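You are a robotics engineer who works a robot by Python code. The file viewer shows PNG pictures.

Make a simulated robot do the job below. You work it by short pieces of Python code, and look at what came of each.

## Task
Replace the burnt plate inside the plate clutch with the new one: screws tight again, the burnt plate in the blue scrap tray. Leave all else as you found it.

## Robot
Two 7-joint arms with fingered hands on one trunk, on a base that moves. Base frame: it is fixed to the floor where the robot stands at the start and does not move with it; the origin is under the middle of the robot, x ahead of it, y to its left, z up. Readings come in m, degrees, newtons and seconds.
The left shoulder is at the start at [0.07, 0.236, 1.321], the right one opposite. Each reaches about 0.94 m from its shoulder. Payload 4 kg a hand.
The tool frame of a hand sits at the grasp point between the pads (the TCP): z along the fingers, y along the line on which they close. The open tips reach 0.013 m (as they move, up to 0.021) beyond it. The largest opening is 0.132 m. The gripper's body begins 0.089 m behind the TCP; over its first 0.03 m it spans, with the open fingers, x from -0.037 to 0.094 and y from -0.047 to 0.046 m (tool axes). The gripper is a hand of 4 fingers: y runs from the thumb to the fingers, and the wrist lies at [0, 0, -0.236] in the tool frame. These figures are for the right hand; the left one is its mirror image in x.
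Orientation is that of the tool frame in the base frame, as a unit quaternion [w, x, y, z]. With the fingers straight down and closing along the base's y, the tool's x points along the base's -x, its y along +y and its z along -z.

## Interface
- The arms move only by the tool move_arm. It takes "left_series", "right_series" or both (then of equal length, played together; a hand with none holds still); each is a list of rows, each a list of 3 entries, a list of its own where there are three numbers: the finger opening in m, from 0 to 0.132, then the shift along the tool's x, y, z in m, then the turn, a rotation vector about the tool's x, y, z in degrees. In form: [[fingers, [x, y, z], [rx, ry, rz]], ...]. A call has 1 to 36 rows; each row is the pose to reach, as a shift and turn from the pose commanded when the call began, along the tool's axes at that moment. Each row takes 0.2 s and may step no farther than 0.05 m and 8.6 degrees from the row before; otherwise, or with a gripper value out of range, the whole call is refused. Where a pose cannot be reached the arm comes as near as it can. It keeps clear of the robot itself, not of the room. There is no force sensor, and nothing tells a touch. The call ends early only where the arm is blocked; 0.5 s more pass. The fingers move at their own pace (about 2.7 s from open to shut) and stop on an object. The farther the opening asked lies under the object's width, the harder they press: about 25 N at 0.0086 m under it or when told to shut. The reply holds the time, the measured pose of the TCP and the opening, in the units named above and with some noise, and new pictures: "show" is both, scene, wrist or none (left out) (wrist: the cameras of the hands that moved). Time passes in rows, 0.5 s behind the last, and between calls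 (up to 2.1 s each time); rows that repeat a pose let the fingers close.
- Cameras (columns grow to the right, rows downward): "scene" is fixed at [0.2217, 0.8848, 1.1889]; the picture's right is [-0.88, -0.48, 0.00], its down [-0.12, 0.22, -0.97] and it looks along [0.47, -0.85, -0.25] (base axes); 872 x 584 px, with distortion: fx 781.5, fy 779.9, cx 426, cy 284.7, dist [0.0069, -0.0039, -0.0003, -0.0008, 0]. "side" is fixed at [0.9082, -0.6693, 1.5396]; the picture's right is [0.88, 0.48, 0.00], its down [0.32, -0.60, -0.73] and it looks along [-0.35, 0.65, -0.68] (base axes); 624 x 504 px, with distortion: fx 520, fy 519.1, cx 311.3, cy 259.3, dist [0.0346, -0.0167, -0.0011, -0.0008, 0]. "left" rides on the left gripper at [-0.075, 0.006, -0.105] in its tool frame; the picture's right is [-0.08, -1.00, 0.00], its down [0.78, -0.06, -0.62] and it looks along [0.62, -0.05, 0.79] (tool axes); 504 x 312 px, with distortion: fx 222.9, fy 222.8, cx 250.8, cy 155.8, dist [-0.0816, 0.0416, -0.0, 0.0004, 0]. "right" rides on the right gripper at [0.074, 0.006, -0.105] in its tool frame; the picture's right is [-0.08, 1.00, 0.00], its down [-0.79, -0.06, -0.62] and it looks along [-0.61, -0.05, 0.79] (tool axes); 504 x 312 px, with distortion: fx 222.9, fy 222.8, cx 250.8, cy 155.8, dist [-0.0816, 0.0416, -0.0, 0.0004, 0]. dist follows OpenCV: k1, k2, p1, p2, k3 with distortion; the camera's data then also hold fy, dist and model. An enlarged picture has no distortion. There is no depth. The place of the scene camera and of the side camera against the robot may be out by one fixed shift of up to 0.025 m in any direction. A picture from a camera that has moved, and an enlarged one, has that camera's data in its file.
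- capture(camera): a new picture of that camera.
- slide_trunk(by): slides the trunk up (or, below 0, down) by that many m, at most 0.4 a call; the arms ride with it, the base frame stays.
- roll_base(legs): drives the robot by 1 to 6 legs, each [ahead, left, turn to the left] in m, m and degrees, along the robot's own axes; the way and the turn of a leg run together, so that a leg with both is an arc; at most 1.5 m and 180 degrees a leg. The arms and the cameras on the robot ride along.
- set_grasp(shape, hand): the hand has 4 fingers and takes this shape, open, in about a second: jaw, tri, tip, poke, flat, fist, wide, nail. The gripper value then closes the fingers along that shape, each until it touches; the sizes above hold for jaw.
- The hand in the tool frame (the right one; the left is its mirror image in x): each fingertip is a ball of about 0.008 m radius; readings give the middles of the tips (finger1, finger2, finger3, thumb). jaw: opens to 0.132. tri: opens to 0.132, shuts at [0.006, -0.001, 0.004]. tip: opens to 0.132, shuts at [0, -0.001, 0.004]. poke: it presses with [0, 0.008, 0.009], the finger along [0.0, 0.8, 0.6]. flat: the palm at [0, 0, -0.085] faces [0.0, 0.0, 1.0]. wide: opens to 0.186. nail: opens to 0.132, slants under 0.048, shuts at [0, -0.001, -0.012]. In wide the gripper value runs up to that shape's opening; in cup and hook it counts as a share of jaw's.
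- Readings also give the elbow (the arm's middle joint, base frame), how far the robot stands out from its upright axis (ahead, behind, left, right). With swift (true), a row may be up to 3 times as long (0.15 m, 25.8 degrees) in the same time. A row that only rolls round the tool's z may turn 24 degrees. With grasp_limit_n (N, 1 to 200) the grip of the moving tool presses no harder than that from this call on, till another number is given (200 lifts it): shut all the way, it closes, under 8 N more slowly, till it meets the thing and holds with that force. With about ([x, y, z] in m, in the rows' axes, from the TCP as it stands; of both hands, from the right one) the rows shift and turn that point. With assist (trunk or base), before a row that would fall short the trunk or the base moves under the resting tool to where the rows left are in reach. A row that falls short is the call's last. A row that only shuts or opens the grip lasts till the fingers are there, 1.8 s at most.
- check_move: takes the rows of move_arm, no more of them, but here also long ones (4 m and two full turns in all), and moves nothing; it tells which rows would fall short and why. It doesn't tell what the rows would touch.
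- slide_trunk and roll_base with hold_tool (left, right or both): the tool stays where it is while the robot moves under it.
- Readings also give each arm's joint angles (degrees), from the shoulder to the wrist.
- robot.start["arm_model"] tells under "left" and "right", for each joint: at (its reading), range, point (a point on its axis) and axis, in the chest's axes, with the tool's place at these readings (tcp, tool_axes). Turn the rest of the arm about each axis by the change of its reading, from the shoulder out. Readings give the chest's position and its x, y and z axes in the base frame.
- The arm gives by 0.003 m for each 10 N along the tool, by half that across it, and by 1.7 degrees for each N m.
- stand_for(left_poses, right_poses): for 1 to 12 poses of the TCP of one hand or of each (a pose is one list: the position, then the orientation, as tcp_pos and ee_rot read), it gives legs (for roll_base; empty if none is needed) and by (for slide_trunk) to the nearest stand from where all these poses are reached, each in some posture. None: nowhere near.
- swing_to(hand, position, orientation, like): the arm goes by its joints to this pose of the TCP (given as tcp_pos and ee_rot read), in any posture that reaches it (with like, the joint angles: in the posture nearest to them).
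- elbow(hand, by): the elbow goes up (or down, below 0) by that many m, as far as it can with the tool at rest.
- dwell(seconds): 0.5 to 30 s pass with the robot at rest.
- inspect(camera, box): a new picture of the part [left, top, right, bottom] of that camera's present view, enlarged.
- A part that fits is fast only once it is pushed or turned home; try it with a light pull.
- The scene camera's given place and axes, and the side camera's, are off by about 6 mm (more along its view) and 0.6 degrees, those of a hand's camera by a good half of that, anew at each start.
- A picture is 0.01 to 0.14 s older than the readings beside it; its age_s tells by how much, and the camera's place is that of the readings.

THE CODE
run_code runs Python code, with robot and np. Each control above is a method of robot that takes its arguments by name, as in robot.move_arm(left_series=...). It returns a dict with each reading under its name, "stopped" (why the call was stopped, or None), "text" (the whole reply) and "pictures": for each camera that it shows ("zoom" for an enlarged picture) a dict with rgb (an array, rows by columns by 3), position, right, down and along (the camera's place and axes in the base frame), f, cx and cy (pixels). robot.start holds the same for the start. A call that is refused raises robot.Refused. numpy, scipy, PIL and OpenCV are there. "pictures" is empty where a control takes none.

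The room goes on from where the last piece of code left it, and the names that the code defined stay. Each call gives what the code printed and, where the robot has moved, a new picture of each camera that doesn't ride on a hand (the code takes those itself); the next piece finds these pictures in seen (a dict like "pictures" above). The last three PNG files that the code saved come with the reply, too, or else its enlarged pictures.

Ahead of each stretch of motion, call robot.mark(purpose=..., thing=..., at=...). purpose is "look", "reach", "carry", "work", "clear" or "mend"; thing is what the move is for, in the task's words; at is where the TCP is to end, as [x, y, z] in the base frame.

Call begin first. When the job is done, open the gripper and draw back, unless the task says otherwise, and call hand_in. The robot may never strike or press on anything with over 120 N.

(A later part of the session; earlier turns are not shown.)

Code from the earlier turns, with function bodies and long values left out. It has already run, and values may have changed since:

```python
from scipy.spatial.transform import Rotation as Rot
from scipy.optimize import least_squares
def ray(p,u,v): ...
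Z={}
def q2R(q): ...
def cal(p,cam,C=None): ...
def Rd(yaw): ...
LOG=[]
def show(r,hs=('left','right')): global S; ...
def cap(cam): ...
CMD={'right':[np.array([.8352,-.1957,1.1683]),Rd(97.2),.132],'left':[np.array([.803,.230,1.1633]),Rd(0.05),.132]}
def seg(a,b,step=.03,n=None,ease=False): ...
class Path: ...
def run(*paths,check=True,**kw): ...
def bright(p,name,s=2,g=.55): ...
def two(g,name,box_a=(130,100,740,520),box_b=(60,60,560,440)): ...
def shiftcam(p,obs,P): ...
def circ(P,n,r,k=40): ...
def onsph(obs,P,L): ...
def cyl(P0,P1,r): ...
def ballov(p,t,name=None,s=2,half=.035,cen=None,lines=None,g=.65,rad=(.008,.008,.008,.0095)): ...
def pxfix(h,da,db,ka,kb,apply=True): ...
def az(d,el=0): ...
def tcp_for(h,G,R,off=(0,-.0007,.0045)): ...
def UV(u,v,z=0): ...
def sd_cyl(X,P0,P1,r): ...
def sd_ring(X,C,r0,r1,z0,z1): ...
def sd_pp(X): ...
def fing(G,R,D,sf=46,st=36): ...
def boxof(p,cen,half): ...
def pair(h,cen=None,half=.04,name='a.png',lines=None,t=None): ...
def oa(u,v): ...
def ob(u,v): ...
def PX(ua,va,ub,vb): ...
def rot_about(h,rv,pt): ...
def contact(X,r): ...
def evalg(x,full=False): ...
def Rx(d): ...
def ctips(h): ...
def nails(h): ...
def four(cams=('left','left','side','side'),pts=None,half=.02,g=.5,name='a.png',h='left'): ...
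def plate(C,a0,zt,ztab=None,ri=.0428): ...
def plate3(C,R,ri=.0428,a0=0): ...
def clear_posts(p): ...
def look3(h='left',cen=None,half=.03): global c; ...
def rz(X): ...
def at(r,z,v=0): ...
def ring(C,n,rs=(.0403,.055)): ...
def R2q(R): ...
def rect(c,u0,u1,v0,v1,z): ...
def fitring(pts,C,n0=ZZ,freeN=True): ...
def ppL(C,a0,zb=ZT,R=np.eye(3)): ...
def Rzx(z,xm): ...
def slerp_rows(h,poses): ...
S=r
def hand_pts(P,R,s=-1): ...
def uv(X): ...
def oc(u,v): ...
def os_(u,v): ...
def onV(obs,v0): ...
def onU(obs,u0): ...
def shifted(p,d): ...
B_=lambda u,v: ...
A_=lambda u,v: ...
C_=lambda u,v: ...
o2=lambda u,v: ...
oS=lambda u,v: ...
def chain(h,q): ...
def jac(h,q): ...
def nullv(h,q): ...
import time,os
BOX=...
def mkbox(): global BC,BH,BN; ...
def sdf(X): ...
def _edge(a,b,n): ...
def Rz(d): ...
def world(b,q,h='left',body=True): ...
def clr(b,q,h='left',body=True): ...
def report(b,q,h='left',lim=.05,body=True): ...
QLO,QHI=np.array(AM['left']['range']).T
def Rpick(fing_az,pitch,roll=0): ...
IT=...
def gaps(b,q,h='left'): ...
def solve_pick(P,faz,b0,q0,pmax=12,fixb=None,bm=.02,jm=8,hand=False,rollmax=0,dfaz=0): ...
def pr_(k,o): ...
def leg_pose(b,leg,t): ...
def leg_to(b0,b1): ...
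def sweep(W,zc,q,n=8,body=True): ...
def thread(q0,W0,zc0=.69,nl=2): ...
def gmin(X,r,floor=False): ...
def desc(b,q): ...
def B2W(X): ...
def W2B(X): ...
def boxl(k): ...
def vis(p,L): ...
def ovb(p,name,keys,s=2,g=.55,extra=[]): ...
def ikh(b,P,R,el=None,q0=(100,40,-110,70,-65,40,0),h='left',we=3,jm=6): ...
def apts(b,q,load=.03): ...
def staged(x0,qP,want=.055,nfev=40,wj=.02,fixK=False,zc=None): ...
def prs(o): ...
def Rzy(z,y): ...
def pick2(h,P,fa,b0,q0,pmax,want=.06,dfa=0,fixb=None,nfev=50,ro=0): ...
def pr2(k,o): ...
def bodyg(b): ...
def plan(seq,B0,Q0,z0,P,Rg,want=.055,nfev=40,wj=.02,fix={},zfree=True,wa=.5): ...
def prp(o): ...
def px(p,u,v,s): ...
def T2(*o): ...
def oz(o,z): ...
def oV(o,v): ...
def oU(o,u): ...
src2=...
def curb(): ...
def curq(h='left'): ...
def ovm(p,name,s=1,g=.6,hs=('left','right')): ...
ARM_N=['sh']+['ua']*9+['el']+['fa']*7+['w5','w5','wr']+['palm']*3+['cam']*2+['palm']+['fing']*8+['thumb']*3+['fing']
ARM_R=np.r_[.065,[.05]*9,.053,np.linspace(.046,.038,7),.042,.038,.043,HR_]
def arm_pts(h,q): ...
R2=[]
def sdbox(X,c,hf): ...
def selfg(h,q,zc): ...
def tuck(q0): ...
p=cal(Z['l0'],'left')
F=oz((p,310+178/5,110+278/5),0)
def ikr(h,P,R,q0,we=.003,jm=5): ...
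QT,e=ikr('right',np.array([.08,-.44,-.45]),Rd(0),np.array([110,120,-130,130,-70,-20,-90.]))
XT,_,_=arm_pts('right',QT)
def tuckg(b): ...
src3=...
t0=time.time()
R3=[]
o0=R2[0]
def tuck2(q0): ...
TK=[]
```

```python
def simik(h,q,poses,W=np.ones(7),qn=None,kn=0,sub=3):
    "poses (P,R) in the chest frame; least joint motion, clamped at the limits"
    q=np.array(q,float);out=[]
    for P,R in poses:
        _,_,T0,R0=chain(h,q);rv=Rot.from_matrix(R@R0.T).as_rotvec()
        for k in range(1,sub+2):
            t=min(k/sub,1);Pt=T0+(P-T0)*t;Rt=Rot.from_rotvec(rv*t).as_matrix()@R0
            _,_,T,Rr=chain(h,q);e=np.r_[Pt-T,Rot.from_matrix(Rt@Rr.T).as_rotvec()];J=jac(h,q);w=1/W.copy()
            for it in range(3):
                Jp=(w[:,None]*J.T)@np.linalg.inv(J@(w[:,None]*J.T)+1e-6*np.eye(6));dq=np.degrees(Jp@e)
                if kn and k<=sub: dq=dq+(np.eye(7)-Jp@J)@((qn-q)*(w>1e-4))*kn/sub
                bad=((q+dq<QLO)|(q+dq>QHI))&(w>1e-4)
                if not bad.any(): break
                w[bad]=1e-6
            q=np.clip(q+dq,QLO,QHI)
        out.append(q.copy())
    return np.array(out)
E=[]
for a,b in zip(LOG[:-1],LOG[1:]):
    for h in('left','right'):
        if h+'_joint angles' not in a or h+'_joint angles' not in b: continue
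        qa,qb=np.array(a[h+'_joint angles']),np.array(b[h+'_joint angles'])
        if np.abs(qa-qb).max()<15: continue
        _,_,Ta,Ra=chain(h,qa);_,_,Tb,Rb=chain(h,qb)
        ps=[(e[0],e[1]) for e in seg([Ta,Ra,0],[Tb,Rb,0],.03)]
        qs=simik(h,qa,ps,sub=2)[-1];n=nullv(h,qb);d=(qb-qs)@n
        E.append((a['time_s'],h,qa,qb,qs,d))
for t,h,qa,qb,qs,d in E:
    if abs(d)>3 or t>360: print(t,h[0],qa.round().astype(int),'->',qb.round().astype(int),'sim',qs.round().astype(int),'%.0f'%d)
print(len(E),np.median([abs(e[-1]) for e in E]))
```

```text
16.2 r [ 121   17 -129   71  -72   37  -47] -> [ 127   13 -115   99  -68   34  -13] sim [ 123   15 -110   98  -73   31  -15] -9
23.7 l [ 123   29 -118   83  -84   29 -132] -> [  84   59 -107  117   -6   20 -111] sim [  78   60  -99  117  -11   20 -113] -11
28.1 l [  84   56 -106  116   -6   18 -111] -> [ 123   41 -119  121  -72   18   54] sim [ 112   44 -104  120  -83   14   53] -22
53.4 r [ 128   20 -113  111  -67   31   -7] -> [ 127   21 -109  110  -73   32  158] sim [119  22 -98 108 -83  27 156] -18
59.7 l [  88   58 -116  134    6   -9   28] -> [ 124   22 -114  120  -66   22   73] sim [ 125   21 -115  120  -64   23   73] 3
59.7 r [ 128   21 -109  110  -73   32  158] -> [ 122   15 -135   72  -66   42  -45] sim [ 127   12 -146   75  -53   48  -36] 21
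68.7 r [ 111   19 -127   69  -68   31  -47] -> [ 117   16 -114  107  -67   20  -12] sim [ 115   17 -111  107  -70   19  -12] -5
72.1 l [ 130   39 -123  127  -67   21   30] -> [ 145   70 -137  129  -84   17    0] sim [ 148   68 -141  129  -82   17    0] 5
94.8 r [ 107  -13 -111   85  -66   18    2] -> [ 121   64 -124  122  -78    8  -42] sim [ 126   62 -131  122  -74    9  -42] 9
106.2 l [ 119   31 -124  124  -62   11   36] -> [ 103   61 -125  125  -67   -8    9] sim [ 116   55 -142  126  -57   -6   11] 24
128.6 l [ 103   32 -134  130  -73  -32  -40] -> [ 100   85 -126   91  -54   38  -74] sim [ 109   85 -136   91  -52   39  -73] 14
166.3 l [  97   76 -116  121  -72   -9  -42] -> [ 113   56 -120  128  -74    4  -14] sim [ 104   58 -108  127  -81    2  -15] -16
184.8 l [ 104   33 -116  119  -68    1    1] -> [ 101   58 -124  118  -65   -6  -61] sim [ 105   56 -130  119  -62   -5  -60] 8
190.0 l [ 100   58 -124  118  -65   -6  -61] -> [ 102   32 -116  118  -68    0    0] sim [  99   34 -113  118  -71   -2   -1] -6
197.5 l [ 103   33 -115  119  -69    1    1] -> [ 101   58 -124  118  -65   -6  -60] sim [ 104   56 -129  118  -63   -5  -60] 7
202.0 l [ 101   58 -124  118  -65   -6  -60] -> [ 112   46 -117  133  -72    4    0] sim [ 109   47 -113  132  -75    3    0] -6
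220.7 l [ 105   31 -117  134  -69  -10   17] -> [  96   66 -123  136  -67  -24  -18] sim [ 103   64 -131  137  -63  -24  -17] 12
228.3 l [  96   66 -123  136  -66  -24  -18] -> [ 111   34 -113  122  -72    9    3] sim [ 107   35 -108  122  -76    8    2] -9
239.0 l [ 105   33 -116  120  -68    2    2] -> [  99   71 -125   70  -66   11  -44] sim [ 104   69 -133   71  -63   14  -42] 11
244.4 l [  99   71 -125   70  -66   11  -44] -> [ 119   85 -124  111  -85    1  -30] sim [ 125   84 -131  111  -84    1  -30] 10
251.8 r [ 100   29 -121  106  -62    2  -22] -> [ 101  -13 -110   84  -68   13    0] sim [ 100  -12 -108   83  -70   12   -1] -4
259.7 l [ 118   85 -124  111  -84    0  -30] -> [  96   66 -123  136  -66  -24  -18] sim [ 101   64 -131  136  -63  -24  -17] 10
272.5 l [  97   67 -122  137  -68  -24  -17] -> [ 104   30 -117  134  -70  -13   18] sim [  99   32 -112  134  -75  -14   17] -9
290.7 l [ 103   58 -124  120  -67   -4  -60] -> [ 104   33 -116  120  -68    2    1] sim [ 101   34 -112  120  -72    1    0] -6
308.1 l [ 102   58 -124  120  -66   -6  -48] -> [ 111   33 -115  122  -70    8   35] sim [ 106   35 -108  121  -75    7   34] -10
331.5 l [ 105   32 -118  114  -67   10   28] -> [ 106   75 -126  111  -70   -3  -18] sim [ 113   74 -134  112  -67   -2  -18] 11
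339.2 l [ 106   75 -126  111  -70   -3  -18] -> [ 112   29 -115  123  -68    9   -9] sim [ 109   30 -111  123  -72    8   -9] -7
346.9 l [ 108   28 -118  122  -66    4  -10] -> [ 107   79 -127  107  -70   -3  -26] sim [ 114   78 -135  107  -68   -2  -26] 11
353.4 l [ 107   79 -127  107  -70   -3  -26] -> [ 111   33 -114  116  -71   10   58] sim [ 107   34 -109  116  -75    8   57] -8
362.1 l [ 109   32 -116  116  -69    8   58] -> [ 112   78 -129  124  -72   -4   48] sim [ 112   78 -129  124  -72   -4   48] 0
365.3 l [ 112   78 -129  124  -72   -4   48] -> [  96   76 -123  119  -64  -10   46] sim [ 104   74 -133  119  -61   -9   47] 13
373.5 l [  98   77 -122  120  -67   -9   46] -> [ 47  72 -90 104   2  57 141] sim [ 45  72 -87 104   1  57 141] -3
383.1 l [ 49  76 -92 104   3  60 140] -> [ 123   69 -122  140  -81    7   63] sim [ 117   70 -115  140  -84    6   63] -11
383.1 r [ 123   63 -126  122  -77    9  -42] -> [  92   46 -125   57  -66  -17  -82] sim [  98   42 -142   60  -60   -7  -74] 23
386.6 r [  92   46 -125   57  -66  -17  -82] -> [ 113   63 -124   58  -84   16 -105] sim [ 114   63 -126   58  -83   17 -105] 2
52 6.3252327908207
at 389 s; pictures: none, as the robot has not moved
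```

```python
D=[]
for a in LOG:
    for h in('left','right'):
        if h+'_joint angles' in a:
            q=np.array(a[h+'_joint angles'])
            if (not any(np.abs(q-d[1]).max()<5 and d[0]==h for d in D)) and np.minimum(q-QLO,QHI-q).min()>3: D.append((h,q,nullv(h,q),a['time_s']))
print(len(D),robot.start['left_joint angles'],robot.start['right_joint angles'])
Qd=np.array([d[1] for d in D]);Nd=np.array([d[2] for d in D]);isL=np.array([d[0]=='left' for d in D])
for nm,sel in(('left',isL),('right',~isL)):
    # sum_i n_i w_i (q_i-qn_i)=0 ; linear in w and w*qn
    A=np.c_[Nd[sel]*Qd[sel],-Nd[sel]]
    q0=np.array(robot.start[nm+'_joint angles'])
    print(nm,'home',np.round((Nd[sel]*(Qd[sel]-q0)).sum(1),0))
    y=(Nd[sel]*Qd[sel]).sum(1);c,res,_,_=np.linalg.lstsq(np.r_[Nd[sel],np.eye(7)*.01],np.r_[y,q0*.01],rcond=None);print(' fit',c.round(0),np.round(y-Nd[sel]@c,0))
print([ (d[3],d[1].round().astype(int).tolist(),d[2].round(2).tolist()) for d in D if abs(d[1][4])<30])
```

```text
59 [123.2, 29.4, -117.9, 82.8, -83.7, 29.4, -132.0] [-29.2, 143.5, 30.4, 108.6, -61.5, 37.7, 56.7]
left home [ -4. -23. -14. -23. -39. -29. -35.  -2.  -0.   5.  -8.   4.   9.  13.  13.  12.  10.  16.  -1.  -9.   1.  -3.  -7.  -7.  -6.  10.  -9.  -5.   9.  -2.  -3.
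  -0. -16. -17. -18. -22.   1. -14. -17.   2. -20.  -4.   5. -29. -63.  -1.]
 fit [ 205.   21.  -20.  518.  -41. -179.   86.] [ 20. -12.  -6.  -9. -10. -15. -13.  -3.  -5.  -4.   5.   3.   1.   2.   6.  11.  15.   8.  -2.   6.   3.   2.   8.  11.  10.   7.   4.   2.   6.  -4.  -5.
   1.  -1.  -1.  -2.  -3.  -6.   5.   4.  -7.  -5. -13.  -1.   6. -13.  -9.]
right home [-107. -108. -135. -141. -150. -171.  -97. -143. -105. -112. -193. -151.  -95.]
 fit [  94.  129. -121.  160.   24.  -57.  -69.] [  1.  -1.  -0.   6.   4. -15.  -0.   5.   6.  -7.   1.  -1.   1.]
[(26.7, [84, 59, -107, 117, -6, 20, -111], [-0.54, 0.08, 0.72, -0.0, -0.41, -0.01, -0.15]), (58.5, [87, 63, -116, 136, 5, -6, 26], [-0.59, 0.13, 0.72, 0.0, -0.35, 0.0, -0.06]), (59.7, [88, 58, -116, 134, 6, -9, 28], [-0.57, 0.15, 0.71, 0.0, -0.39, 0.01, -0.08]), (377.6, [47, 72, -90, 104, 2, 57, 141], [-0.53, 0.0, 0.71, 0.0, -0.41, 0.0, -0.2]), (381.9, [48, 68, -94, 98, 5, 58, 138], [-0.47, 0.02, 0.68, 0.01, -0.49, 0.01, -0.26])]
at 389 s; pictures: none, as the robot has not moved
```

```python
MID=(QLO+QHI)/2;HALF=(QHI-QLO)/2
def simik(h,q,poses,k=0,pw=2,th=0,W=np.ones(7),sub=2,settle=3):
    q=np.array(q,float);out=[]
    for P,R in list(poses)+[poses[-1]]*settle:
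        _,_,T0,R0=chain(h,q);rv=Rot.from_matrix(R@R0.T).as_rotvec()
        for s in range(1,sub+1):
            t=s/sub;Pt=T0+(P-T0)*t;Rt=Rot.from_rotvec(rv*t).as_matrix()@R0
            Pj,A,T,Rr=chain(h,q);e=np.r_[Pt-T,Rot.from_matrix(Rt@Rr.T).as_rotvec()];J=np.r_[np.cross(A,T-Pj).T,A.T];w=1/W.copy()
            x=(q-MID)/HALF;g=-np.sign(x)*(np.maximum(np.abs(x)-th,0)/(1-th))**(pw-1)*(HALF/100 if th else 100/HALF)
            for it in range(3):
                Jp=(w[:,None]*J.T)@np.linalg.inv(J@(w[:,None]*J.T)+1e-6*np.eye(6));dq=np.degrees(Jp@e)+(np.eye(7)-Jp@J)@(g*w)*k/sub
                bad=((q+dq<QLO)|(q+dq>QHI))&(w>1e-4)
                if not bad.any(): break
                w[bad]=1e-6
            q=np.clip(q+dq,QLO,QHI)
        out.append(q.copy())
    o=np.array(out);o[len(poses)-1]=o[-1];return o[:len(poses)]
DS=[]
for t,h,qa,qb,qs,d in E:
    _,_,Ta,Ra=chain(h,qa);_,_,Tb,Rb=chain(h,qb)
    if abs(qa[6]-qb[6])<150 and t>10: DS.append((h,qa,qb,[(e[0],e[1]) for e in seg([Ta,Ra,0],[Tb,Rb,0],.03)],nullv(h,qb)))
t0=time.time()
def score(**kw):
    e=np.array([(qb-simik(h,qa,ps,**kw)[-1])@n for h,qa,qb,ps,n in DS]);return e
for kw in [dict(k=0),dict(k=2,pw=2),dict(k=8,pw=2),dict(k=3,pw=4),dict(k=10,pw=4),dict(k=5,pw=8),dict(k=3,pw=2,th=.7),dict(k=8,pw=2,th=.7),dict(k=4,pw=2,th=.8),dict(k=4,pw=2,th=.5),dict(k=0,W=np.array([1,1,6,1,1,1,1.])),dict(k=0,W=np.array([4,4,4,2,1,1,1.]))]:
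    e=score(**kw);print(kw,'rms %.1f max %.0f'%(np.sqrt((e**2).mean()),np.abs(e).max()))
print(time.time()-t0,len(DS))
```

```text
{'k': 0} rms 8.5 max 24
{'k': 2, 'pw': 2} rms 8.6 max 20
{'k': 8, 'pw': 2} rms 18.3 max 38
{'k': 3, 'pw': 4} rms 6.9 max 18
{'k': 10, 'pw': 4} rms 8.1 max 22
{'k': 5, 'pw': 8} rms 5.9 max 19
{'k': 3, 'pw': 2, 'th': 0.7} rms 7.4 max 16
{'k': 8, 'pw': 2, 'th': 0.7} rms 11.5 max 24
{'k': 4, 'pw': 2, 'th': 0.8} rms 5.0 max 15
{'k': 4, 'pw': 2, 'th': 0.5} rms 14.9 max 26
{'k': 0, 'W': array([1., 1., 6., 1., 1., 1., 1.])} rms 8.8 max 30
{'k': 0, 'W': array([4., 4., 4., 2., 1., 1., 1.])} rms 11.5 max 40
4.331474304199219 49
at 389 s; pictures: none, as the robot has not moved
```

```python
best=min([(np.sqrt((score(k=k,pw=2,th=th)**2).mean()),k,th) for k in(1,2,3,5,8) for th in(.7,.75,.8,.85)]);print(best);IKP=dict(k=best[1],pw=2,th=best[2])
PL=R3[0];KB,WB,SB=PL['B'];ZL=PL['z'];qA,_,qB,qC,_,qP=PL['Q']
def cf(q,h='left'): _,_,T,R=chain(h,q);return T,R
def to_chest(b,P,R):
    "bench-frame pose -> chest frame"
    Rb=Rz(b[2]);return Rb.T@(np.array(P)-[b[0],b[1],b[3]])-[.003,0,0],Rb.T@R
def from_chest(b,P,R): Rb=Rz(b[2]);return Rb@(P+[.003,0,0])+[b[0],b[1],b[3]],Rb@R
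def jpath(qs,h='left',step=.035,rstep=8.2,v0=.5,v1=.5):
    "chest-frame poses along a smooth joint path (Bezier), evenly timed"
    from scipy.special import comb
    qs=np.array(qs,float);m=len(qs)-1;u=np.linspace(0,1,120);Q=sum(np.outer(comb(m,i)*u**i*(1-u)**(m-i),qs[i]) for i in range(m+1))
    F=[cf(q,h) for q in Q];c=np.r_[0,np.cumsum([max(np.linalg.norm(a[0]-b[0])/step,np.degrees(np.linalg.norm(Rot.from_matrix(a[1].T@b[1]).as_rotvec()))/rstep) for a,b in zip(F[:-1],F[1:])])]
    k=2
    while True:
        t=np.arange(k+1)/k;f=(t**3-2*t*t+t)*v0+(-2*t**3+3*t*t)+(t**3-t*t)*v1
        if np.diff(f).max()*c[-1]<=1: break
        k+=1
    return [cf(np.array([np.interp(fi*c[-1],c,Q[:,j]) for j in range(7)]),h) for fi in f[1:]]
def worst(bs,qs,h='left',lim=.05,load=.03):
    o={}
    for b,q in zip(bs,qs):
        X,r,T,R=world(b,q,h,body=False);X=np.vstack([X,T-R[:,2]*.006]);r=np.r_[r,load];D=sdf(X)[:,:-1]-r[:,None]
        for i,j in zip(*np.where(D<lim)): n=(ARM_N+['load'])[i]+'-'+BN[j];o[n]=min(o.get(n,1),D[i,j])
    return ' '.join('%s:%d'%(n,v*1000) for n,v in sorted(o.items(),key=lambda e:e[1]))
def legs_(a,c,z,n=20): lg=leg_to(a[:3],c[:3]);return [np.r_[leg_pose(np.array(a[:3]),lg,t),z] for t in np.linspace(0,1,n)]
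for nm,kw in(('fit',IKP),('plain',dict(k=0))):
    print('---',nm)
    q=simik('left',curq(),jpath([curq(),qA]),**kw)[-1];print('A',q.round(),qA.round())
    Q=simik('left',qA,jpath([qA,PL['Q'][1],qB]),**kw);q=Q[-1];print('B',len(Q),q.round(),qB.round(),worst([np.r_[KB,ZL]]*99,Q));print('  K-W',worst(legs_(KB,WB,ZL),[q]*99))
    Q=simik('left',q,jpath([qB,qC]),**kw);q=Q[-1];print('C',len(Q),q.round(),qC.round(),worst([np.r_[WB,ZL]]*99,Q));print('  W-S',worst(legs_(WB,SB,ZL),[q]*99))
    Q=simik('left',q,jpath([qC,PL['Q'][4],qP]),**kw);q=Q[-1];print('P',len(Q),q.round(),qP.round(),worst([np.r_[SB,ZL]]*99,Q))
    Q=simik('left',q,jpath([qP,PL['Q'][4],qC]),**kw);q=Q[-1];print('C',len(Q),q.round(),worst([np.r_[SB,ZL]]*99,Q));print('  W-S',worst(legs_(WB,SB,ZL),[q]*99))
    Q=simik('left',q,jpath([qC,qB]),**kw);q=Q[-1];print('B',len(Q),q.round(),worst([np.r_[WB,ZL]]*99,Q));print('  K-W',worst(legs_(KB,WB,ZL),[q]*99))
    Q=simik('left',q,jpath([qB,PL['Q'][1],qA]),**kw);q=Q[-1];print('A',len(Q),q.round(),worst([np.r_[KB,ZL]]*99,Q))
```

```text
(np.float64(4.276776868215717), 8, 0.85)
--- fit
A [ 121.   85. -117.  120.   -7.   19. -115.] [  90.   86.  -84.  120.  -11.   18. -117.]
B 13 [  93.   51.  -85.   55.  -13.   19. -114.] [  95.   51.  -88.   55.  -11.   20. -112.] load-fleg:42 fing-poster:46 w5-apronF:46 thumb-apronF:48
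  K-W load-fleg:43 thumb-apronS:45 fing-poster:46 w5-apronF:46 thumb-fleg:46 palm-fleg:46 el-poster:46 fa-poster:47 load-sidewall:49
C 18 [  92.   43. -115.   47.  -65.   31. -110.] [  96.   43. -125.   51.  -58.   35. -104.] fa-fleg:45 el-poster:46 fa-poster:48 load-sidewall:49
  W-S ua-poster:39 fa-fleg:45 el-poster:46 thumb-sidewall:46 cam-sidewall:49
P 12 [  63.   36. -126.   41.  -37.   19. -139.] [  63.   36. -126.   41.  -37.   19. -139.] ua-fleg:40 fing-backwall:41 ua-poster:42 cam-sidewall:48
C 12 [  90.   43. -112.   45.  -68.   29. -112.] ua-fleg:41 fing-backwall:43 ua-poster:43 thumb-sidewall:46 cam-sidewall:48
  W-S ua-poster:37 fa-fleg:44 el-poster:45 thumb-sidewall:46 cam-sidewall:49
B 18 [  92.   50.  -81.   55.  -15.   19. -116.] el-poster:44 fa-fleg:45 fa-poster:46 load-sidewall:49
  K-W load-fleg:43 el-poster:44 w5-apronF:45 thumb-apronS:45 fing-poster:46 thumb-fleg:46 fa-poster:46 palm-fleg:46 w5-apronS:49 load-sidewall:49
A 13 [  85.   86.  -79.  120.  -11.   18. -117.] load-fleg:42 w5-apronF:47 thumb-apronF:48 fing-poster:49
--- plain
A [ 118.   85. -115.  120.   -8.   19. -116.] [  90.   86.  -84.  120.  -11.   18. -117.]
B 13 [  93.   51.  -85.   55.  -13.   19. -114.] [  95.   51.  -88.   55.  -11.   20. -112.] load-fleg:42 fing-poster:46 w5-apronF:46 thumb-apronF:48
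  K-W load-fleg:43 thumb-apronS:45 fing-poster:46 w5-apronF:46 thumb-fleg:46 palm-fleg:46 el-poster:46 fa-poster:47 load-sidewall:49
C 18 [  92.   43. -115.   47.  -65.   31. -110.] [  96.   43. -125.   51.  -58.   35. -104.] fa-fleg:45 el-poster:46 fa-poster:48 load-sidewall:49
  W-S ua-poster:39 fa-fleg:45 el-poster:46 thumb-sidewall:46 cam-sidewall:49
P 12 [  64.   35. -130.   41.  -35.   20. -137.] [  63.   36. -126.   41.  -37.   19. -139.] ua-fleg:39 fing-backwall:41 ua-poster:44 cam-sidewall:48
C 12 [  92.   43. -115.   47.  -65.   31. -110.] ua-fleg:40 fing-backwall:43 ua-poster:45 thumb-sidewall:46 cam-sidewall:48
  W-S ua-poster:39 fa-fleg:45 el-poster:46 thumb-sidewall:46 cam-sidewall:49
B 18 [  93.   51.  -85.   55.  -13.   19. -114.] fa-fleg:45 el-poster:46 fa-poster:47 load-sidewall:49
  K-W load-fleg:43 thumb-apronS:45 fing-poster:46 w5-apronF:46 thumb-fleg:46 palm-fleg:46 el-poster:46 fa-poster:47 load-sidewall:49
A 13 [  89.   86.  -84.  120.  -11.   18. -117.] load-fleg:42 thumb-apronF:48 w5-apronF:48 fing-poster:49
at 389 s; pictures: none, as the robot has not moved
```

```python
BOX['items']=[(.60,-.34,.88),(.96,.2,.99)];BOX['drivers']=[(.70,-.34,.88),(.86,-.27,1.11)];BOX['bposter']=[(.80,-.245,.88),(.96,.18,1.15)];mkbox();WT=np.ones(len(BN)-1);WT[BN.index('poster')]=1.2
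P1=np.array([.07,-.02,-22.]);b0=curb();print(b0)
for h in('left','right'): print('to P1',h,worst(legs_(b0,P1,b0[3]),[curq(h)]*99,h,lim=.08))
T0,R0=cf(curq('right'),'right')
class _P(Path):
    def __init__(s,h,P,R,g): s.h=h;s.p=[];s.last=[np.array(P,float),R,g]
TKP=np.array([.065,-.445,-.455])
pt=_P('right',T0,R0,.15).curve([[.22,-.58,-.24],[.07,-.50,-.32]],TKP,Rd(0),g=.02,step=.045)
for kw in(IKP,dict(k=0)):
    Q=simik('right',curq('right'),[(e[0],e[1]) for e in pt.p],**kw);qT=Q[-1];print(len(Q),qT.round(),Q[:,3].max().round(),Q[:,1].max().round(),worst([np.r_[P1,1.32]]*99,Q,'right',lim=.08),np.abs(cf(qT,'right')[0]-TKP).max())
    print(' P1-K',worst(legs_(P1,KB,1.32),[qT]*99,'right',lim=.08,load=0),'| down',worst([np.r_[KB,z] for z in np.linspace(1.32,.6,30)],[qT]*99,'right',lim=.08,load=0),'| K-W-S',worst(legs_(KB,WB,ZL)+legs_(WB,SB,ZL),[qT]*99,'right',lim=.08,load=0),selfg('right',qT,.6)[0].min())
print('left swing',worst([np.r_[P1,1.32]]*99,np.linspace(curq(),qA,30),lim=.08),'| P1-K',worst(legs_(P1,KB,1.32),[qA]*99,lim=.08),'| down',worst([np.r_[KB,z] for z in np.linspace(1.32,ZL,30)],[qA]*99,lim=.08))
print([round(bodyg(b).min(),3) for b in legs_(b0,P1,1.32,4)+legs_(P1,KB,1.32,4)+legs_(KB,WB,ZL,5)+legs_(WB,SB,ZL,8)])
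print(leg_to(b0[:3],P1),leg_to(P1,KB),leg_to(KB,WB),leg_to(WB,SB))
```

```text
[ 0.2248 -0.2045 -6.85    1.3174]
to P1 left load-items:19 fing-items:41 thumb-items:43
to P1 right load-cabinet:51 fing-cabinet:72 thumb-cabinet:75
17 [-36.  72.  -2. 144. -82. -40.  47.] 144.0 95.0 load-cabinet:-33 fing-cabinet:-11 thumb-cabinet:-8 load-handles:-4 fing-handles:5 thumb-handles:8 palm-cabinet:60 palm-handles:79 0.10137951743780993
 P1-K fa-table:45 thumb-table:53 w5-table:61 el-table:62 palm-table:73 | down fa-table:14 el-table:37 w5-table:48 thumb-table:53 palm-table:73 ua-table:74 | K-W-S el-table:-69 fa-table:-57 ua-table:-36 w5-handles:-13 w5-cabinet:5 palm-handles:14 wr-handles:18 fa-handles:23 fa-cabinet:29 fing-handles:42 palm-cabinet:46 w5-table:48 wr-cabinet:50 thumb-table:51 thumb-handles:63 load-handles:69 palm-table:73 fing-cabinet:74 thumb-cabinet:75 -0.01818559483609721
17 [-36.  72.  -2. 144. -82. -40.  47.] 144.0 95.0 load-cabinet:-33 fing-cabinet:-11 thumb-cabinet:-8 load-handles:-4 fing-handles:5 thumb-handles:8 palm-cabinet:60 palm-handles:79 0.1013810639016019
 P1-K fa-table:45 thumb-table:53 w5-table:61 el-table:62 palm-table:73 | down fa-table:14 el-table:37 w5-table:48 thumb-table:53 palm-table:73 ua-table:74 | K-W-S el-table:-69 fa-table:-57 ua-table:-36 w5-handles:-13 w5-cabinet:5 palm-handles:14 wr-handles:18 fa-handles:23 fa-cabinet:29 fing-handles:42 palm-cabinet:46 w5-table:48 wr-cabinet:50 thumb-table:51 thumb-handles:63 load-handles:69 palm-table:73 fing-cabinet:74 thumb-cabinet:75 -0.018185245020965517
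left swing thumb-items:62 load-items:73 | P1-K  | down cam-top:49 w5-top:49 wr-top:51 fa-top:56 el-top:58 palm-top:71
[np.float64(0.143), np.float64(0.194), np.float64(0.227), np.float64(0.16), np.float64(0.16), np.float64(0.181), np.float64(0.2), np.float64(0.179), np.float64(0.179), np.float64(0.211), np.float64(0.188), np.float64(0.118), np.float64(0.044), np.float64(0.044), np.float64(0.047), np.float64(0.049), np.float64(0.051), np.float64(0.051), np.float64(0.05), np.float64(0.039), np.float64(0.026)]
[ -0.1964   0.1405 -15.15  ] [ -0.1312  -0.1232 -35.5556] [  0.3558   0.1296 -16.3491] [  0.0439   0.2285 -21.7667]
at 389 s; pictures: none, as the robot has not moved
```

```python
P1=np.array([.0,.08,0.])
for h in('left','right'): print('to P1',h,worst(legs_(b0,P1,b0[3]),[curq(h)]*99,h,lim=.08,load=0))
for qT in ([80,134,-130,137,-48,-26,-10],[90,138,-132,137,-60,-28,-10],[70,134,-128,137,-38,-30,-20],[90,138,-136,137,-60,-40,-10]):
    qT=np.array(qT,float);T,R=cf(qT,'right');Q=np.linspace(curq('right'),qT,30);TT=np.array([cf(q,'right')[0] for q in Q]);d=(T-T0)/np.linalg.norm(T-T0)
    print(qT,T.round(3),R[:,2].round(2),'off line %.2f sink %.3f'%(np.linalg.norm(np.cross(TT-T0,d),axis=1).max(),T[2]-TT[:,2].min()),'swing',worst([np.r_[P1,1.32]]*99,Q,'right',lim=.08,load=0))
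    print('   P1-K',worst(legs_(P1,KB,1.32),[qT]*99,'right',lim=.07,load=0),'| down',worst([np.r_[KB,z] for z in np.linspace(1.32,.6,30)],[qT]*99,'right',lim=.07,load=0),'| K-W-S',worst(legs_(KB,WB,ZL)+legs_(WB,SB,ZL),[qT]*99,'right',lim=.07,load=0),selfg('right',qT,.6)[0].min().round(3))
Q=np.linspace(curq(),qA,30);TT=np.array([cf(q)[0] for q in Q]);print('left swing',worst([np.r_[P1,1.32]]*99,Q,lim=.1),TT[::6].round(2).tolist())
print([round(bodyg(b).min(),3) for b in legs_(b0,P1,1.32,4)+legs_(P1,KB,1.32,4)])
```

```text
to P1 left fing-items:41 thumb-items:43 load-items:49
to P1 right fing-cabinet:72
[  80.  134. -130.  137.  -48.  -26.  -10.] [ 0.072 -0.447 -0.465] [ 0.02  0.01 -1.  ] off line 0.12 sink 0.033 swing cam-handles:15 cam-cabinet:28 thumb-handles:38 palm-handles:40 fing-handles:43 load-handles:62 palm-cabinet:63 fing-cabinet:69 thumb-cabinet:70
   P1-K thumb-table:13 palm-table:27 w5-table:28 wr-table:32 fa-table:62 | down w5-table:65 palm-table:69 | K-W-S w5-table:-12 thumb-table:-6 fa-table:2 palm-table:8 wr-table:13 load-table:56 cam-table:63 fing-table:67 0.048
[  90.  138. -132.  137.  -60.  -28.  -10.] [ 0.067 -0.436 -0.468] [-0.02  0.03 -1.  ] off line 0.12 sink 0.022 swing cam-handles:24 thumb-handles:32 cam-cabinet:33 palm-handles:42 fing-handles:44 load-handles:58 palm-cabinet:63 thumb-cabinet:63 fing-cabinet:70
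   P1-K thumb-table:21 w5-table:29 palm-table:36 wr-table:38 fa-table:56 | down w5-table:61 | K-W-S w5-table:-12 thumb-table:2 fa-table:4 palm-table:17 wr-table:18 load-table:68 0.037
[  70.  134. -128.  137.  -38.  -30.  -20.] [ 0.05  -0.484 -0.456] [ 0.01 -0.11 -0.99] off line 0.13 sink 0.049 swing cam-handles:0 cam-cabinet:16 palm-handles:31 fing-handles:34 thumb-handles:37 palm-cabinet:56 load-handles:58 fing-cabinet:63 thumb-cabinet:69
   P1-K thumb-table:-10 palm-table:15 wr-table:33 w5-table:33 load-table:50 cam-table:59 fing-table:63 | down thumb-table:69 | K-W-S thumb-table:-19 w5-table:-6 palm-table:-2 fa-table:7 wr-table:14 load-table:33 fing-table:45 cam-table:49 0.075
[  90.  138. -136.  137.  -60.  -40.  -10.] [ 0.037 -0.46  -0.475] [-0.09 -0.13 -0.99] off line 0.13 sink 0.022 swing cam-handles:18 thumb-handles:19 cam-cabinet:26 palm-handles:30 fing-handles:34 load-handles:45 thumb-cabinet:51 palm-cabinet:52 fing-cabinet:61 load-cabinet:77
   P1-K thumb-table:15 w5-table:32 palm-table:39 wr-table:53 fa-table:55 | down  | K-W-S w5-table:-1 thumb-table:0 fa-table:14 palm-table:20 wr-table:34 load-table:60 0.059
left swing  [[0.34, 0.31, -0.28], [0.39, 0.23, -0.27], [0.44, 0.18, -0.22], [0.5, 0.17, -0.16], [0.55, 0.18, -0.08]]
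[np.float64(0.143), np.float64(0.244), np.float64(0.17), np.float64(0.082), np.float64(0.082), np.float64(0.109), np.float64(0.158), np.float64(0.179)]
at 389 s; pictures: none, as the robot has not moved
```

```python
BOX['table']=[(-1.5,-1.4,.84),(-.38,-.45,1.1)];BOX['tleg']=[(-1.5,-1.4,-1),(-.425,-.52,.85)];mkbox();WT=np.ones(len(BN)-1);WT[BN.index('poster')]=1.2
pt=_P('right',T0,R0,.15).curve([[.40,-.56,-.25]],[.30,-.47,-.27],Rd(35),g=.02,step=.04)
Q=simik('right',curq('right'),[(e[0],e[1]) for e in pt.p],**IKP);q1=Q[-1];print(len(Q),q1.round(),worst([b0]*99,Q,'right',lim=.08,load=0))
P1=np.array([.02,.04,-22.]);qT=np.array([90,138,-132,137,-60,-28,-10.])
for h,q in(('left',curq()),('right',q1)): print('to P1',h,worst(legs_(b0,P1,b0[3]),[q]*99,h,lim=.08,load=0))
Q=np.linspace(q1,qT,30);print('swing',worst([np.r_[P1,1.32]]*99,Q,'right',lim=.12,load=0),min(selfg('right',q,1.32)[0].min() for q in Q))
print('   P1-K',worst(legs_(P1,KB,1.32),[qT]*99,'right',lim=.07,load=0),'| down',worst([np.r_[KB,z] for z in np.linspace(1.32,.6,30)],[qT]*99,'right',lim=.07,load=0),'| K-W-S',worst(legs_(KB,WB,ZL)+legs_(WB,SB,ZL),[qT]*99,'right',lim=.09,load=0))
print('left swing',worst([np.r_[P1,1.32]]*99,np.linspace(curq(),qA,30),lim=.1))
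print([round(bodyg(b).min(),3) for b in legs_(b0,P1,1.32,4)+legs_(P1,KB,1.32,4)])
```

```text
9 [ 142.   84. -145.  124.  -84.    2.    3.] fing-cabinet:34 thumb-cabinet:36 load-cabinet:42 fing-handles:51 load-handles:62 thumb-handles:79
to P1 left fing-items:41 thumb-items:43 load-items:49
to P1 right fing-cabinet:34 thumb-cabinet:35 load-cabinet:42 fing-handles:51 thumb-handles:52 load-handles:59
swing thumb-handles:92 thumb-cabinet:114 0.07160475733649714
   P1-K thumb-table:27 w5-table:36 palm-table:41 wr-table:43 fa-table:62 | down w5-table:61 | K-W-S w5-tleg:69 thumb-tleg:84 fa-tleg:86
left swing thumb-items:96
[np.float64(0.143), np.float64(0.213), np.float64(0.189), np.float64(0.1), np.float64(0.1), np.float64(0.138), np.float64(0.177), np.float64(0.179)]
at 389 s; pictures: none, as the robot has not moved
```

```python
def sync(hs=('left','right')):
    for h in hs: CMD[h][0]=np.array(S[h+'_tcp_pos'],float);CMD[h][1]=q2R(S[h+'_ee_rot'])
def cpath(h,poses,g=None):
    "chest-frame poses -> Path; taken relative to the arm's present joints, so model errors drop out"
    T0,R0=cf(curq(h),h);P0,Rc,g0=CMD[h];M=Rc@R0.T;p=Path(h)
    for P,R in poses: p.p.append([P0+M@(P-T0),M@R,g0 if g is None else g])
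    p.last=list(p.p[-1]);return p
def goto(*Bs,**kw):
    a=curb()[:3];legs=[]
    for c in Bs: legs.append(leg_to(a,c).tolist());a=np.array(c,float)
    r=robot.roll_base(legs=legs,**kw);show(r);sync();print('base',curb().round(4),'err',((curb()[:3]-a)*[1000,1000,1]).round(1))
    if r['stopped']: print(r['text']);raise RuntimeError('stopped')
    return r
def at_(b,q,h='left'): return B2W(world(b,q,h,body=False)[2])[0].tolist()
pt=_P('right',T0,R0,.15).curve([[.46,-.52,-.265]],[.42,-.39,-.28],Rd(70),g=.02,step=.04)
Q=simik('right',curq('right'),[(e[0],e[1]) for e in pt.p],**IKP);q1=Q[-1];print(len(Q),q1.round(),worst([b0]*99,Q,'right',lim=.08,load=0))
M1=np.array([-.05,.035,-48.])
print('to P1',worst(legs_(b0,P1,b0[3]),[q1]*99,'right',lim=.08,load=0));Q=np.linspace(q1,qT,30);print('swing',worst([np.r_[P1,1.32]]*99,Q,'right',lim=.12,load=0),min(selfg('right',q,1.32)[0].min() for q in Q))
print('   P1-K',worst(legs_(P1,M1,1.32)+legs_(M1,KB,1.32),[qT]*99,'right',lim=.07,load=0))
robot.mark(purpose='mend',thing='fallen lifter: right hand out of the way',at=at_(b0,q1,'right'))
run(cpath('right',[(e[0],e[1]) for e in pt.p],g=.02))
r=robot.set_grasp(shape='tip',hand='left');show(r,['left']);CMD['left'][2]=.132
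robot.mark(purpose='mend',thing='fallen lifter: back away from the bench',at=at_(np.r_[P1,1.32],curq()))
goto(P1)
```

```text
9 [ 127.   70. -129.  119.  -81.    9.  -24.] fing-cabinet:72
to P1 thumb-cabinet:73 fing-cabinet:75
swing thumb-handles:95 0.07160475733649714
   P1-K 
t 391.4 stopped None
right [ 0.6763 -0.5694  1.0339] yaw 70.0 z [-0.0072 -0.0002 -1.    ] gap 0.0324 [125, 70, -127, 119, -81, 8, -24]
 rows 9 reading-cmd mm [-3.2  0.9 -0.7]
t 392.4 stopped None
left [0.5967 0.1291 1.0321] yaw 174.7 z [-0.0061 -0.0017 -1.    ] gap 0.1306 [123, 69, -122, 140, -81, 7, 63]
t 395.1 stopped None
left [0.4301 0.2452 1.0311] yaw 159.6 z [-0.0059  0.0011 -1.    ] gap 0.1313 [123, 69, -122, 140, -81, 7, 63]
right [ 0.3238 -0.4476  1.036 ] yaw 55.0 z [-0.0081  0.0025 -1.    ] gap 0.0209 [125, 70, -127, 119, -81, 8, -24]
base [  0.015    0.0325 -22.05     1.3202] err [-5.  -7.5 -0.1]
at 395 s; pictures: scene, side
```

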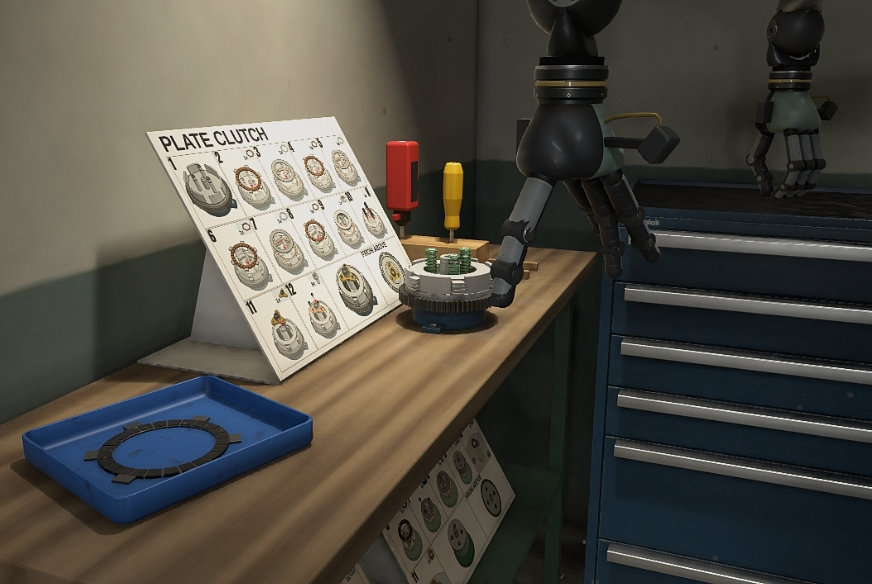

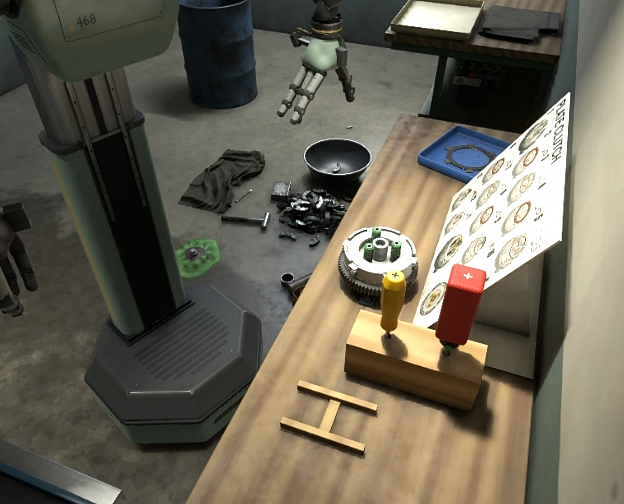

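```python
def swing(h,q):
    T,R=cf(q,h);A=np.array(S['chest axes']).T;u_,_,v_=np.linalg.svd(A);A=u_@v_
    r=robot.swing_to(hand=h,position=(np.array(S['chest position'])+A@T).tolist(),orientation=R2q(A@R),like=[float(x) for x in q]);show(r,[h]);sync([h])
    if r['stopped']: print(r['text']);raise RuntimeError('stopped')
    return r
print(np.array(S['chest axes']).round(2))
robot.mark(purpose='mend',thing='fallen lifter: tuck the right arm',at=at_(curb(),qT,'right'))
swing('right',qT)
robot.mark(purpose='mend',thing='fallen lifter: left arm ready to reach under the bench',at=at_(curb(),qA))
swing('left',qA);print(qT,qA.round())
```

```text
[[ 0.97 -0.26 -0.  ]
 [ 0.26  0.97 -0.  ]
 [ 0.   -0.    1.  ]]
t 398.9 stopped None
right [-0.0373 -0.401   0.8514] yaw -13.8 z [-0.013   0.0257 -0.9996] gap 0.0208 [85, 136, -131, 138, -55, -27, -10]
t 403.0 stopped None
left [0.6238 0.0938 1.3121] yaw -56.1 z [ 0.3716 -0.9219 -0.1098] gap 0.1313 [104, 86, -99, 121, -9, 18, -116]
[  90.  138. -132.  137.  -60.  -28.  -10.] [  90.   86.  -84.  120.  -11.   18. -117.]
at 403 s; pictures: scene, side
```

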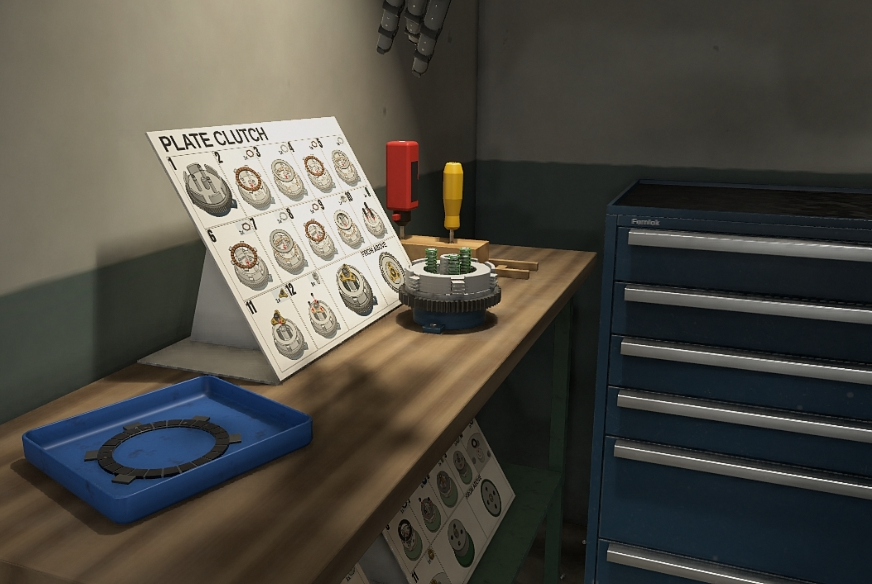

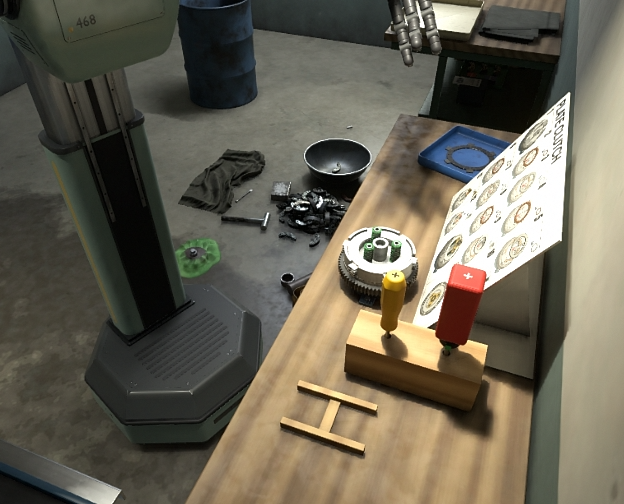

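```python
def trunk(z):
    while abs(z-S['chest position'][2])>.004:
        d=z-S['chest position'][2];n=int(np.ceil(abs(d)/.4));r=robot.slide_trunk(by=float(d/n));show(r,['left']);sync()
        if r['stopped']: print(r['text']);raise RuntimeError('stopped')
        if n==1: break
    print('chest',S['chest position'])
q0=curq()
Q=simik('left',q0,jpath([qA,PL['Q'][1],qB]),**IKP);q=Q[-1];print('B',q.round(),worst([np.r_[KB,ZL]]*99,Q));print('  K-W',worst(legs_(KB,WB,ZL),[q]*99))
Q=simik('left',q,jpath([qB,qC]),**IKP);q=Q[-1];print('C',q.round(),worst([np.r_[WB,ZL]]*99,Q));print('  W-S',worst(legs_(WB,SB,ZL),[q]*99))
print('right',worst(legs_(curb(),M1,1.32)+legs_(M1,KB,1.32),[curq('right')]*99,'right',lim=.07,load=0))
robot.mark(purpose='mend',thing='fallen lifter: stand side-on to the bench',at=at_(np.r_[KB,1.32],curq()))
goto(M1,KB)
b=curb();print('down L',worst([np.r_[b[:3],z] for z in np.linspace(1.32,ZL,30)],[curq()]*99,lim=.08),'| R',worst([np.r_[b[:3],z] for z in np.linspace(1.32,ZL,30)],[curq('right')]*99,'right',lim=.08,load=0))
ovm(cal(cap('side'),'side'),'a.png',1.6);ovb(cal(cap('right'),'right'),'b.png',['table','tleg','cabinet'],s=2)
```

```text
B [  99.   51.  -98.   56.   -5.   20. -106.] load-fleg:42 fing-poster:46 thumb-apronF:48
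  K-W load-fleg:43 thumb-apronS:45 fing-poster:46 thumb-fleg:46 palm-fleg:46 load-sidewall:49
C [  96.   43. -127.   51.  -57.   36. -103.] fa-fleg:45 load-sidewall:49
  W-S fa-fleg:45 thumb-sidewall:46 ua-poster:47 cam-sidewall:49
right 
t 406.0 stopped None
left [ 0.4273 -0.3506  1.3116] yaw -91.6 z [-0.2365 -0.9652 -0.1113] gap 0.1313 [104, 86, -99, 121, -9, 18, -116]
right [-0.3955 -0.3669  0.8523] yaw -49.3 z [ 0.0052  0.0306 -0.9995] gap 0.0208 [85, 136, -131, 138, -55, -27, -10]
base [ -0.1038  -0.0195 -57.75     1.3182] err [ 3.  11.  -0.2]
down L w5-top:50 cam-top:51 wr-top:52 el-top:56 fa-top:56 palm-top:72 | R w5-table:76
at 406 s; pictures: scene, side, a.png, b.png
```

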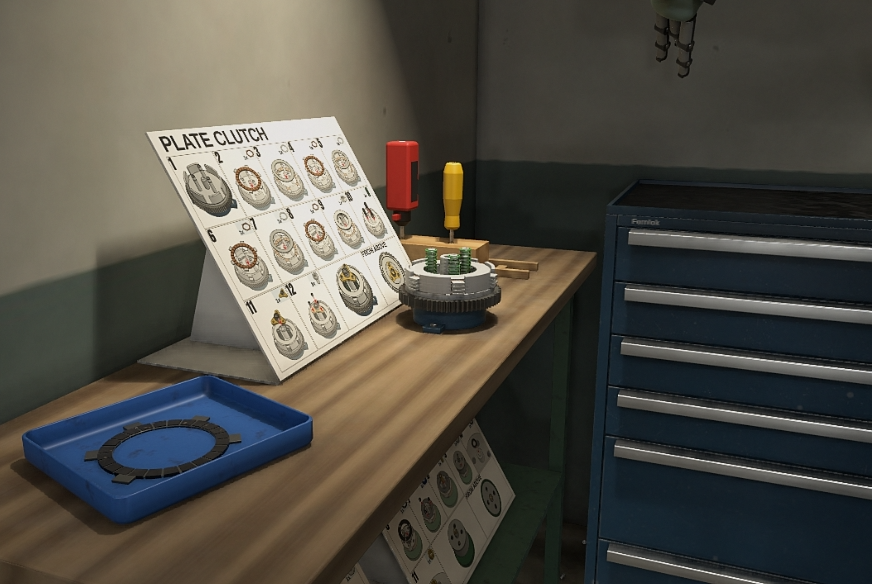

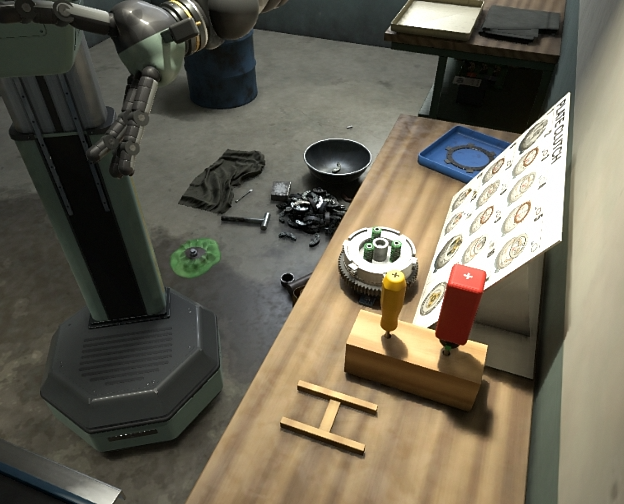

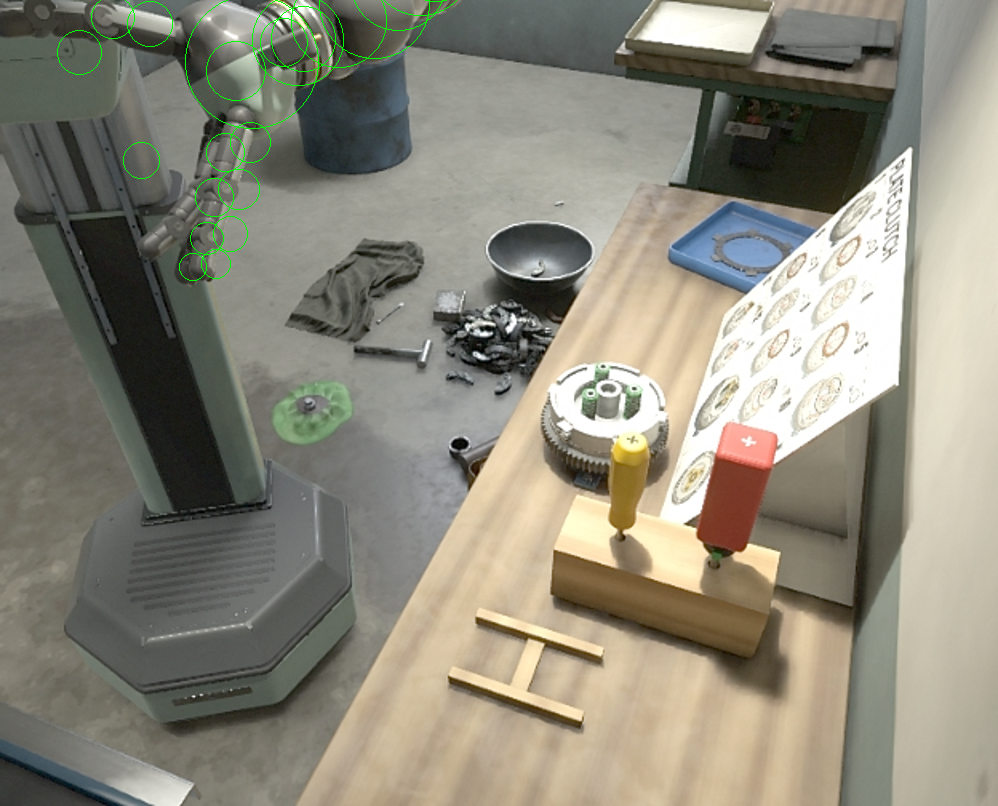

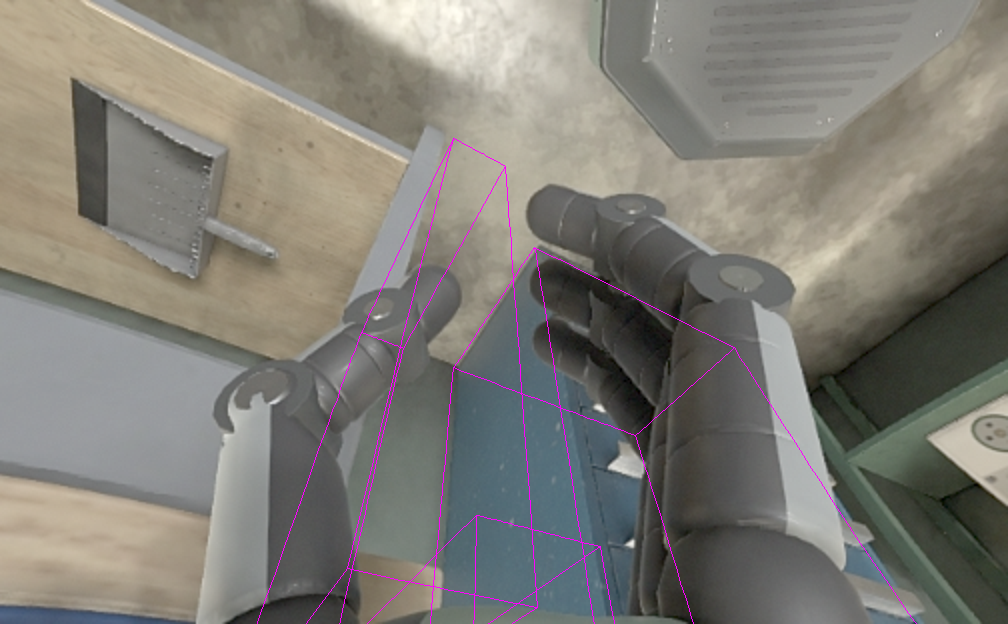

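```python
w=cal(cap('right'),'right');bright(w,'a.png',2.6,.7);print(W2B(w['position']).round(3),W2B(w['along']).round(2))
print('leg foot',oz(px(w,425,125,2),0),oz(px(w,445,130,2),0))
for u,v in[(0,476),(215,510),(360,553),(440,568),(0,560),(200,580),(0,606),(195,610)]:
    o,d=ray(*px(w,u,v,2));print((u,v),W2B(d).round(2),oV(px(w,u,v,2),-.48))
p=cal(Z['l0'],'left')
for u,v in[(440,930),(570,935),(570,958),(580,1005)]: print(oz((p,310+u/5,110+v/5),.9),oz((p,310+u/5,110+v/5),.97))
print(world(curb(),curq('right'),'right',body=False)[0][[10,18,20,23,24,35,36]].round(2))
```

```text
[-0.477 -0.252  0.96 ] [ 0.3  -0.52 -0.8 ]
leg foot [-0.487  -0.5238  0.    ] [-0.4464 -0.5133  0.    ]
(0, 476) [-0.36 -0.85 -0.38] [-0.573  -0.48    0.8588]
(215, 510) [-0.08 -0.9  -0.42] [-0.4977 -0.48    0.8544]
(360, 553) [ 0.19 -0.9  -0.4 ] [-0.4284 -0.48    0.8582]
(440, 568) [ 0.35 -0.86 -0.39] [-0.3855 -0.48    0.8568]
(0, 560) [-0.3  -0.91 -0.3 ] [-0.5523 -0.48    0.8851]
(200, 580) [-0.05 -0.95 -0.32] [-0.4904 -0.48    0.8826]
(0, 606) [-0.27 -0.93 -0.25] [-0.5424 -0.48    0.8973]
(195, 610) [-0.04 -0.96 -0.28] [-0.4872 -0.48    0.8927]
[-0.4434 -0.4788  0.9   ] [-0.2277 -0.3598  0.97  ]
[-0.4619 -0.6035  0.9   ] [-0.2427 -0.4609  0.97  ]
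[-0.5212 -0.6299  0.9   ] [-0.2907 -0.4823  0.97  ]
[-0.6561 -0.6997  0.9   ] [-0.4    -0.5388  0.97  ]
[[-0.61 -0.14  1.32]
 [-0.47 -0.33  1.16]
 [-0.44 -0.31  1.09]
 [-0.44 -0.31  0.97]
 [-0.48 -0.24  0.97]
 [-0.48 -0.34  0.92]
 [-0.48 -0.34  0.9 ]]
at 406 s; pictures: a.png
```

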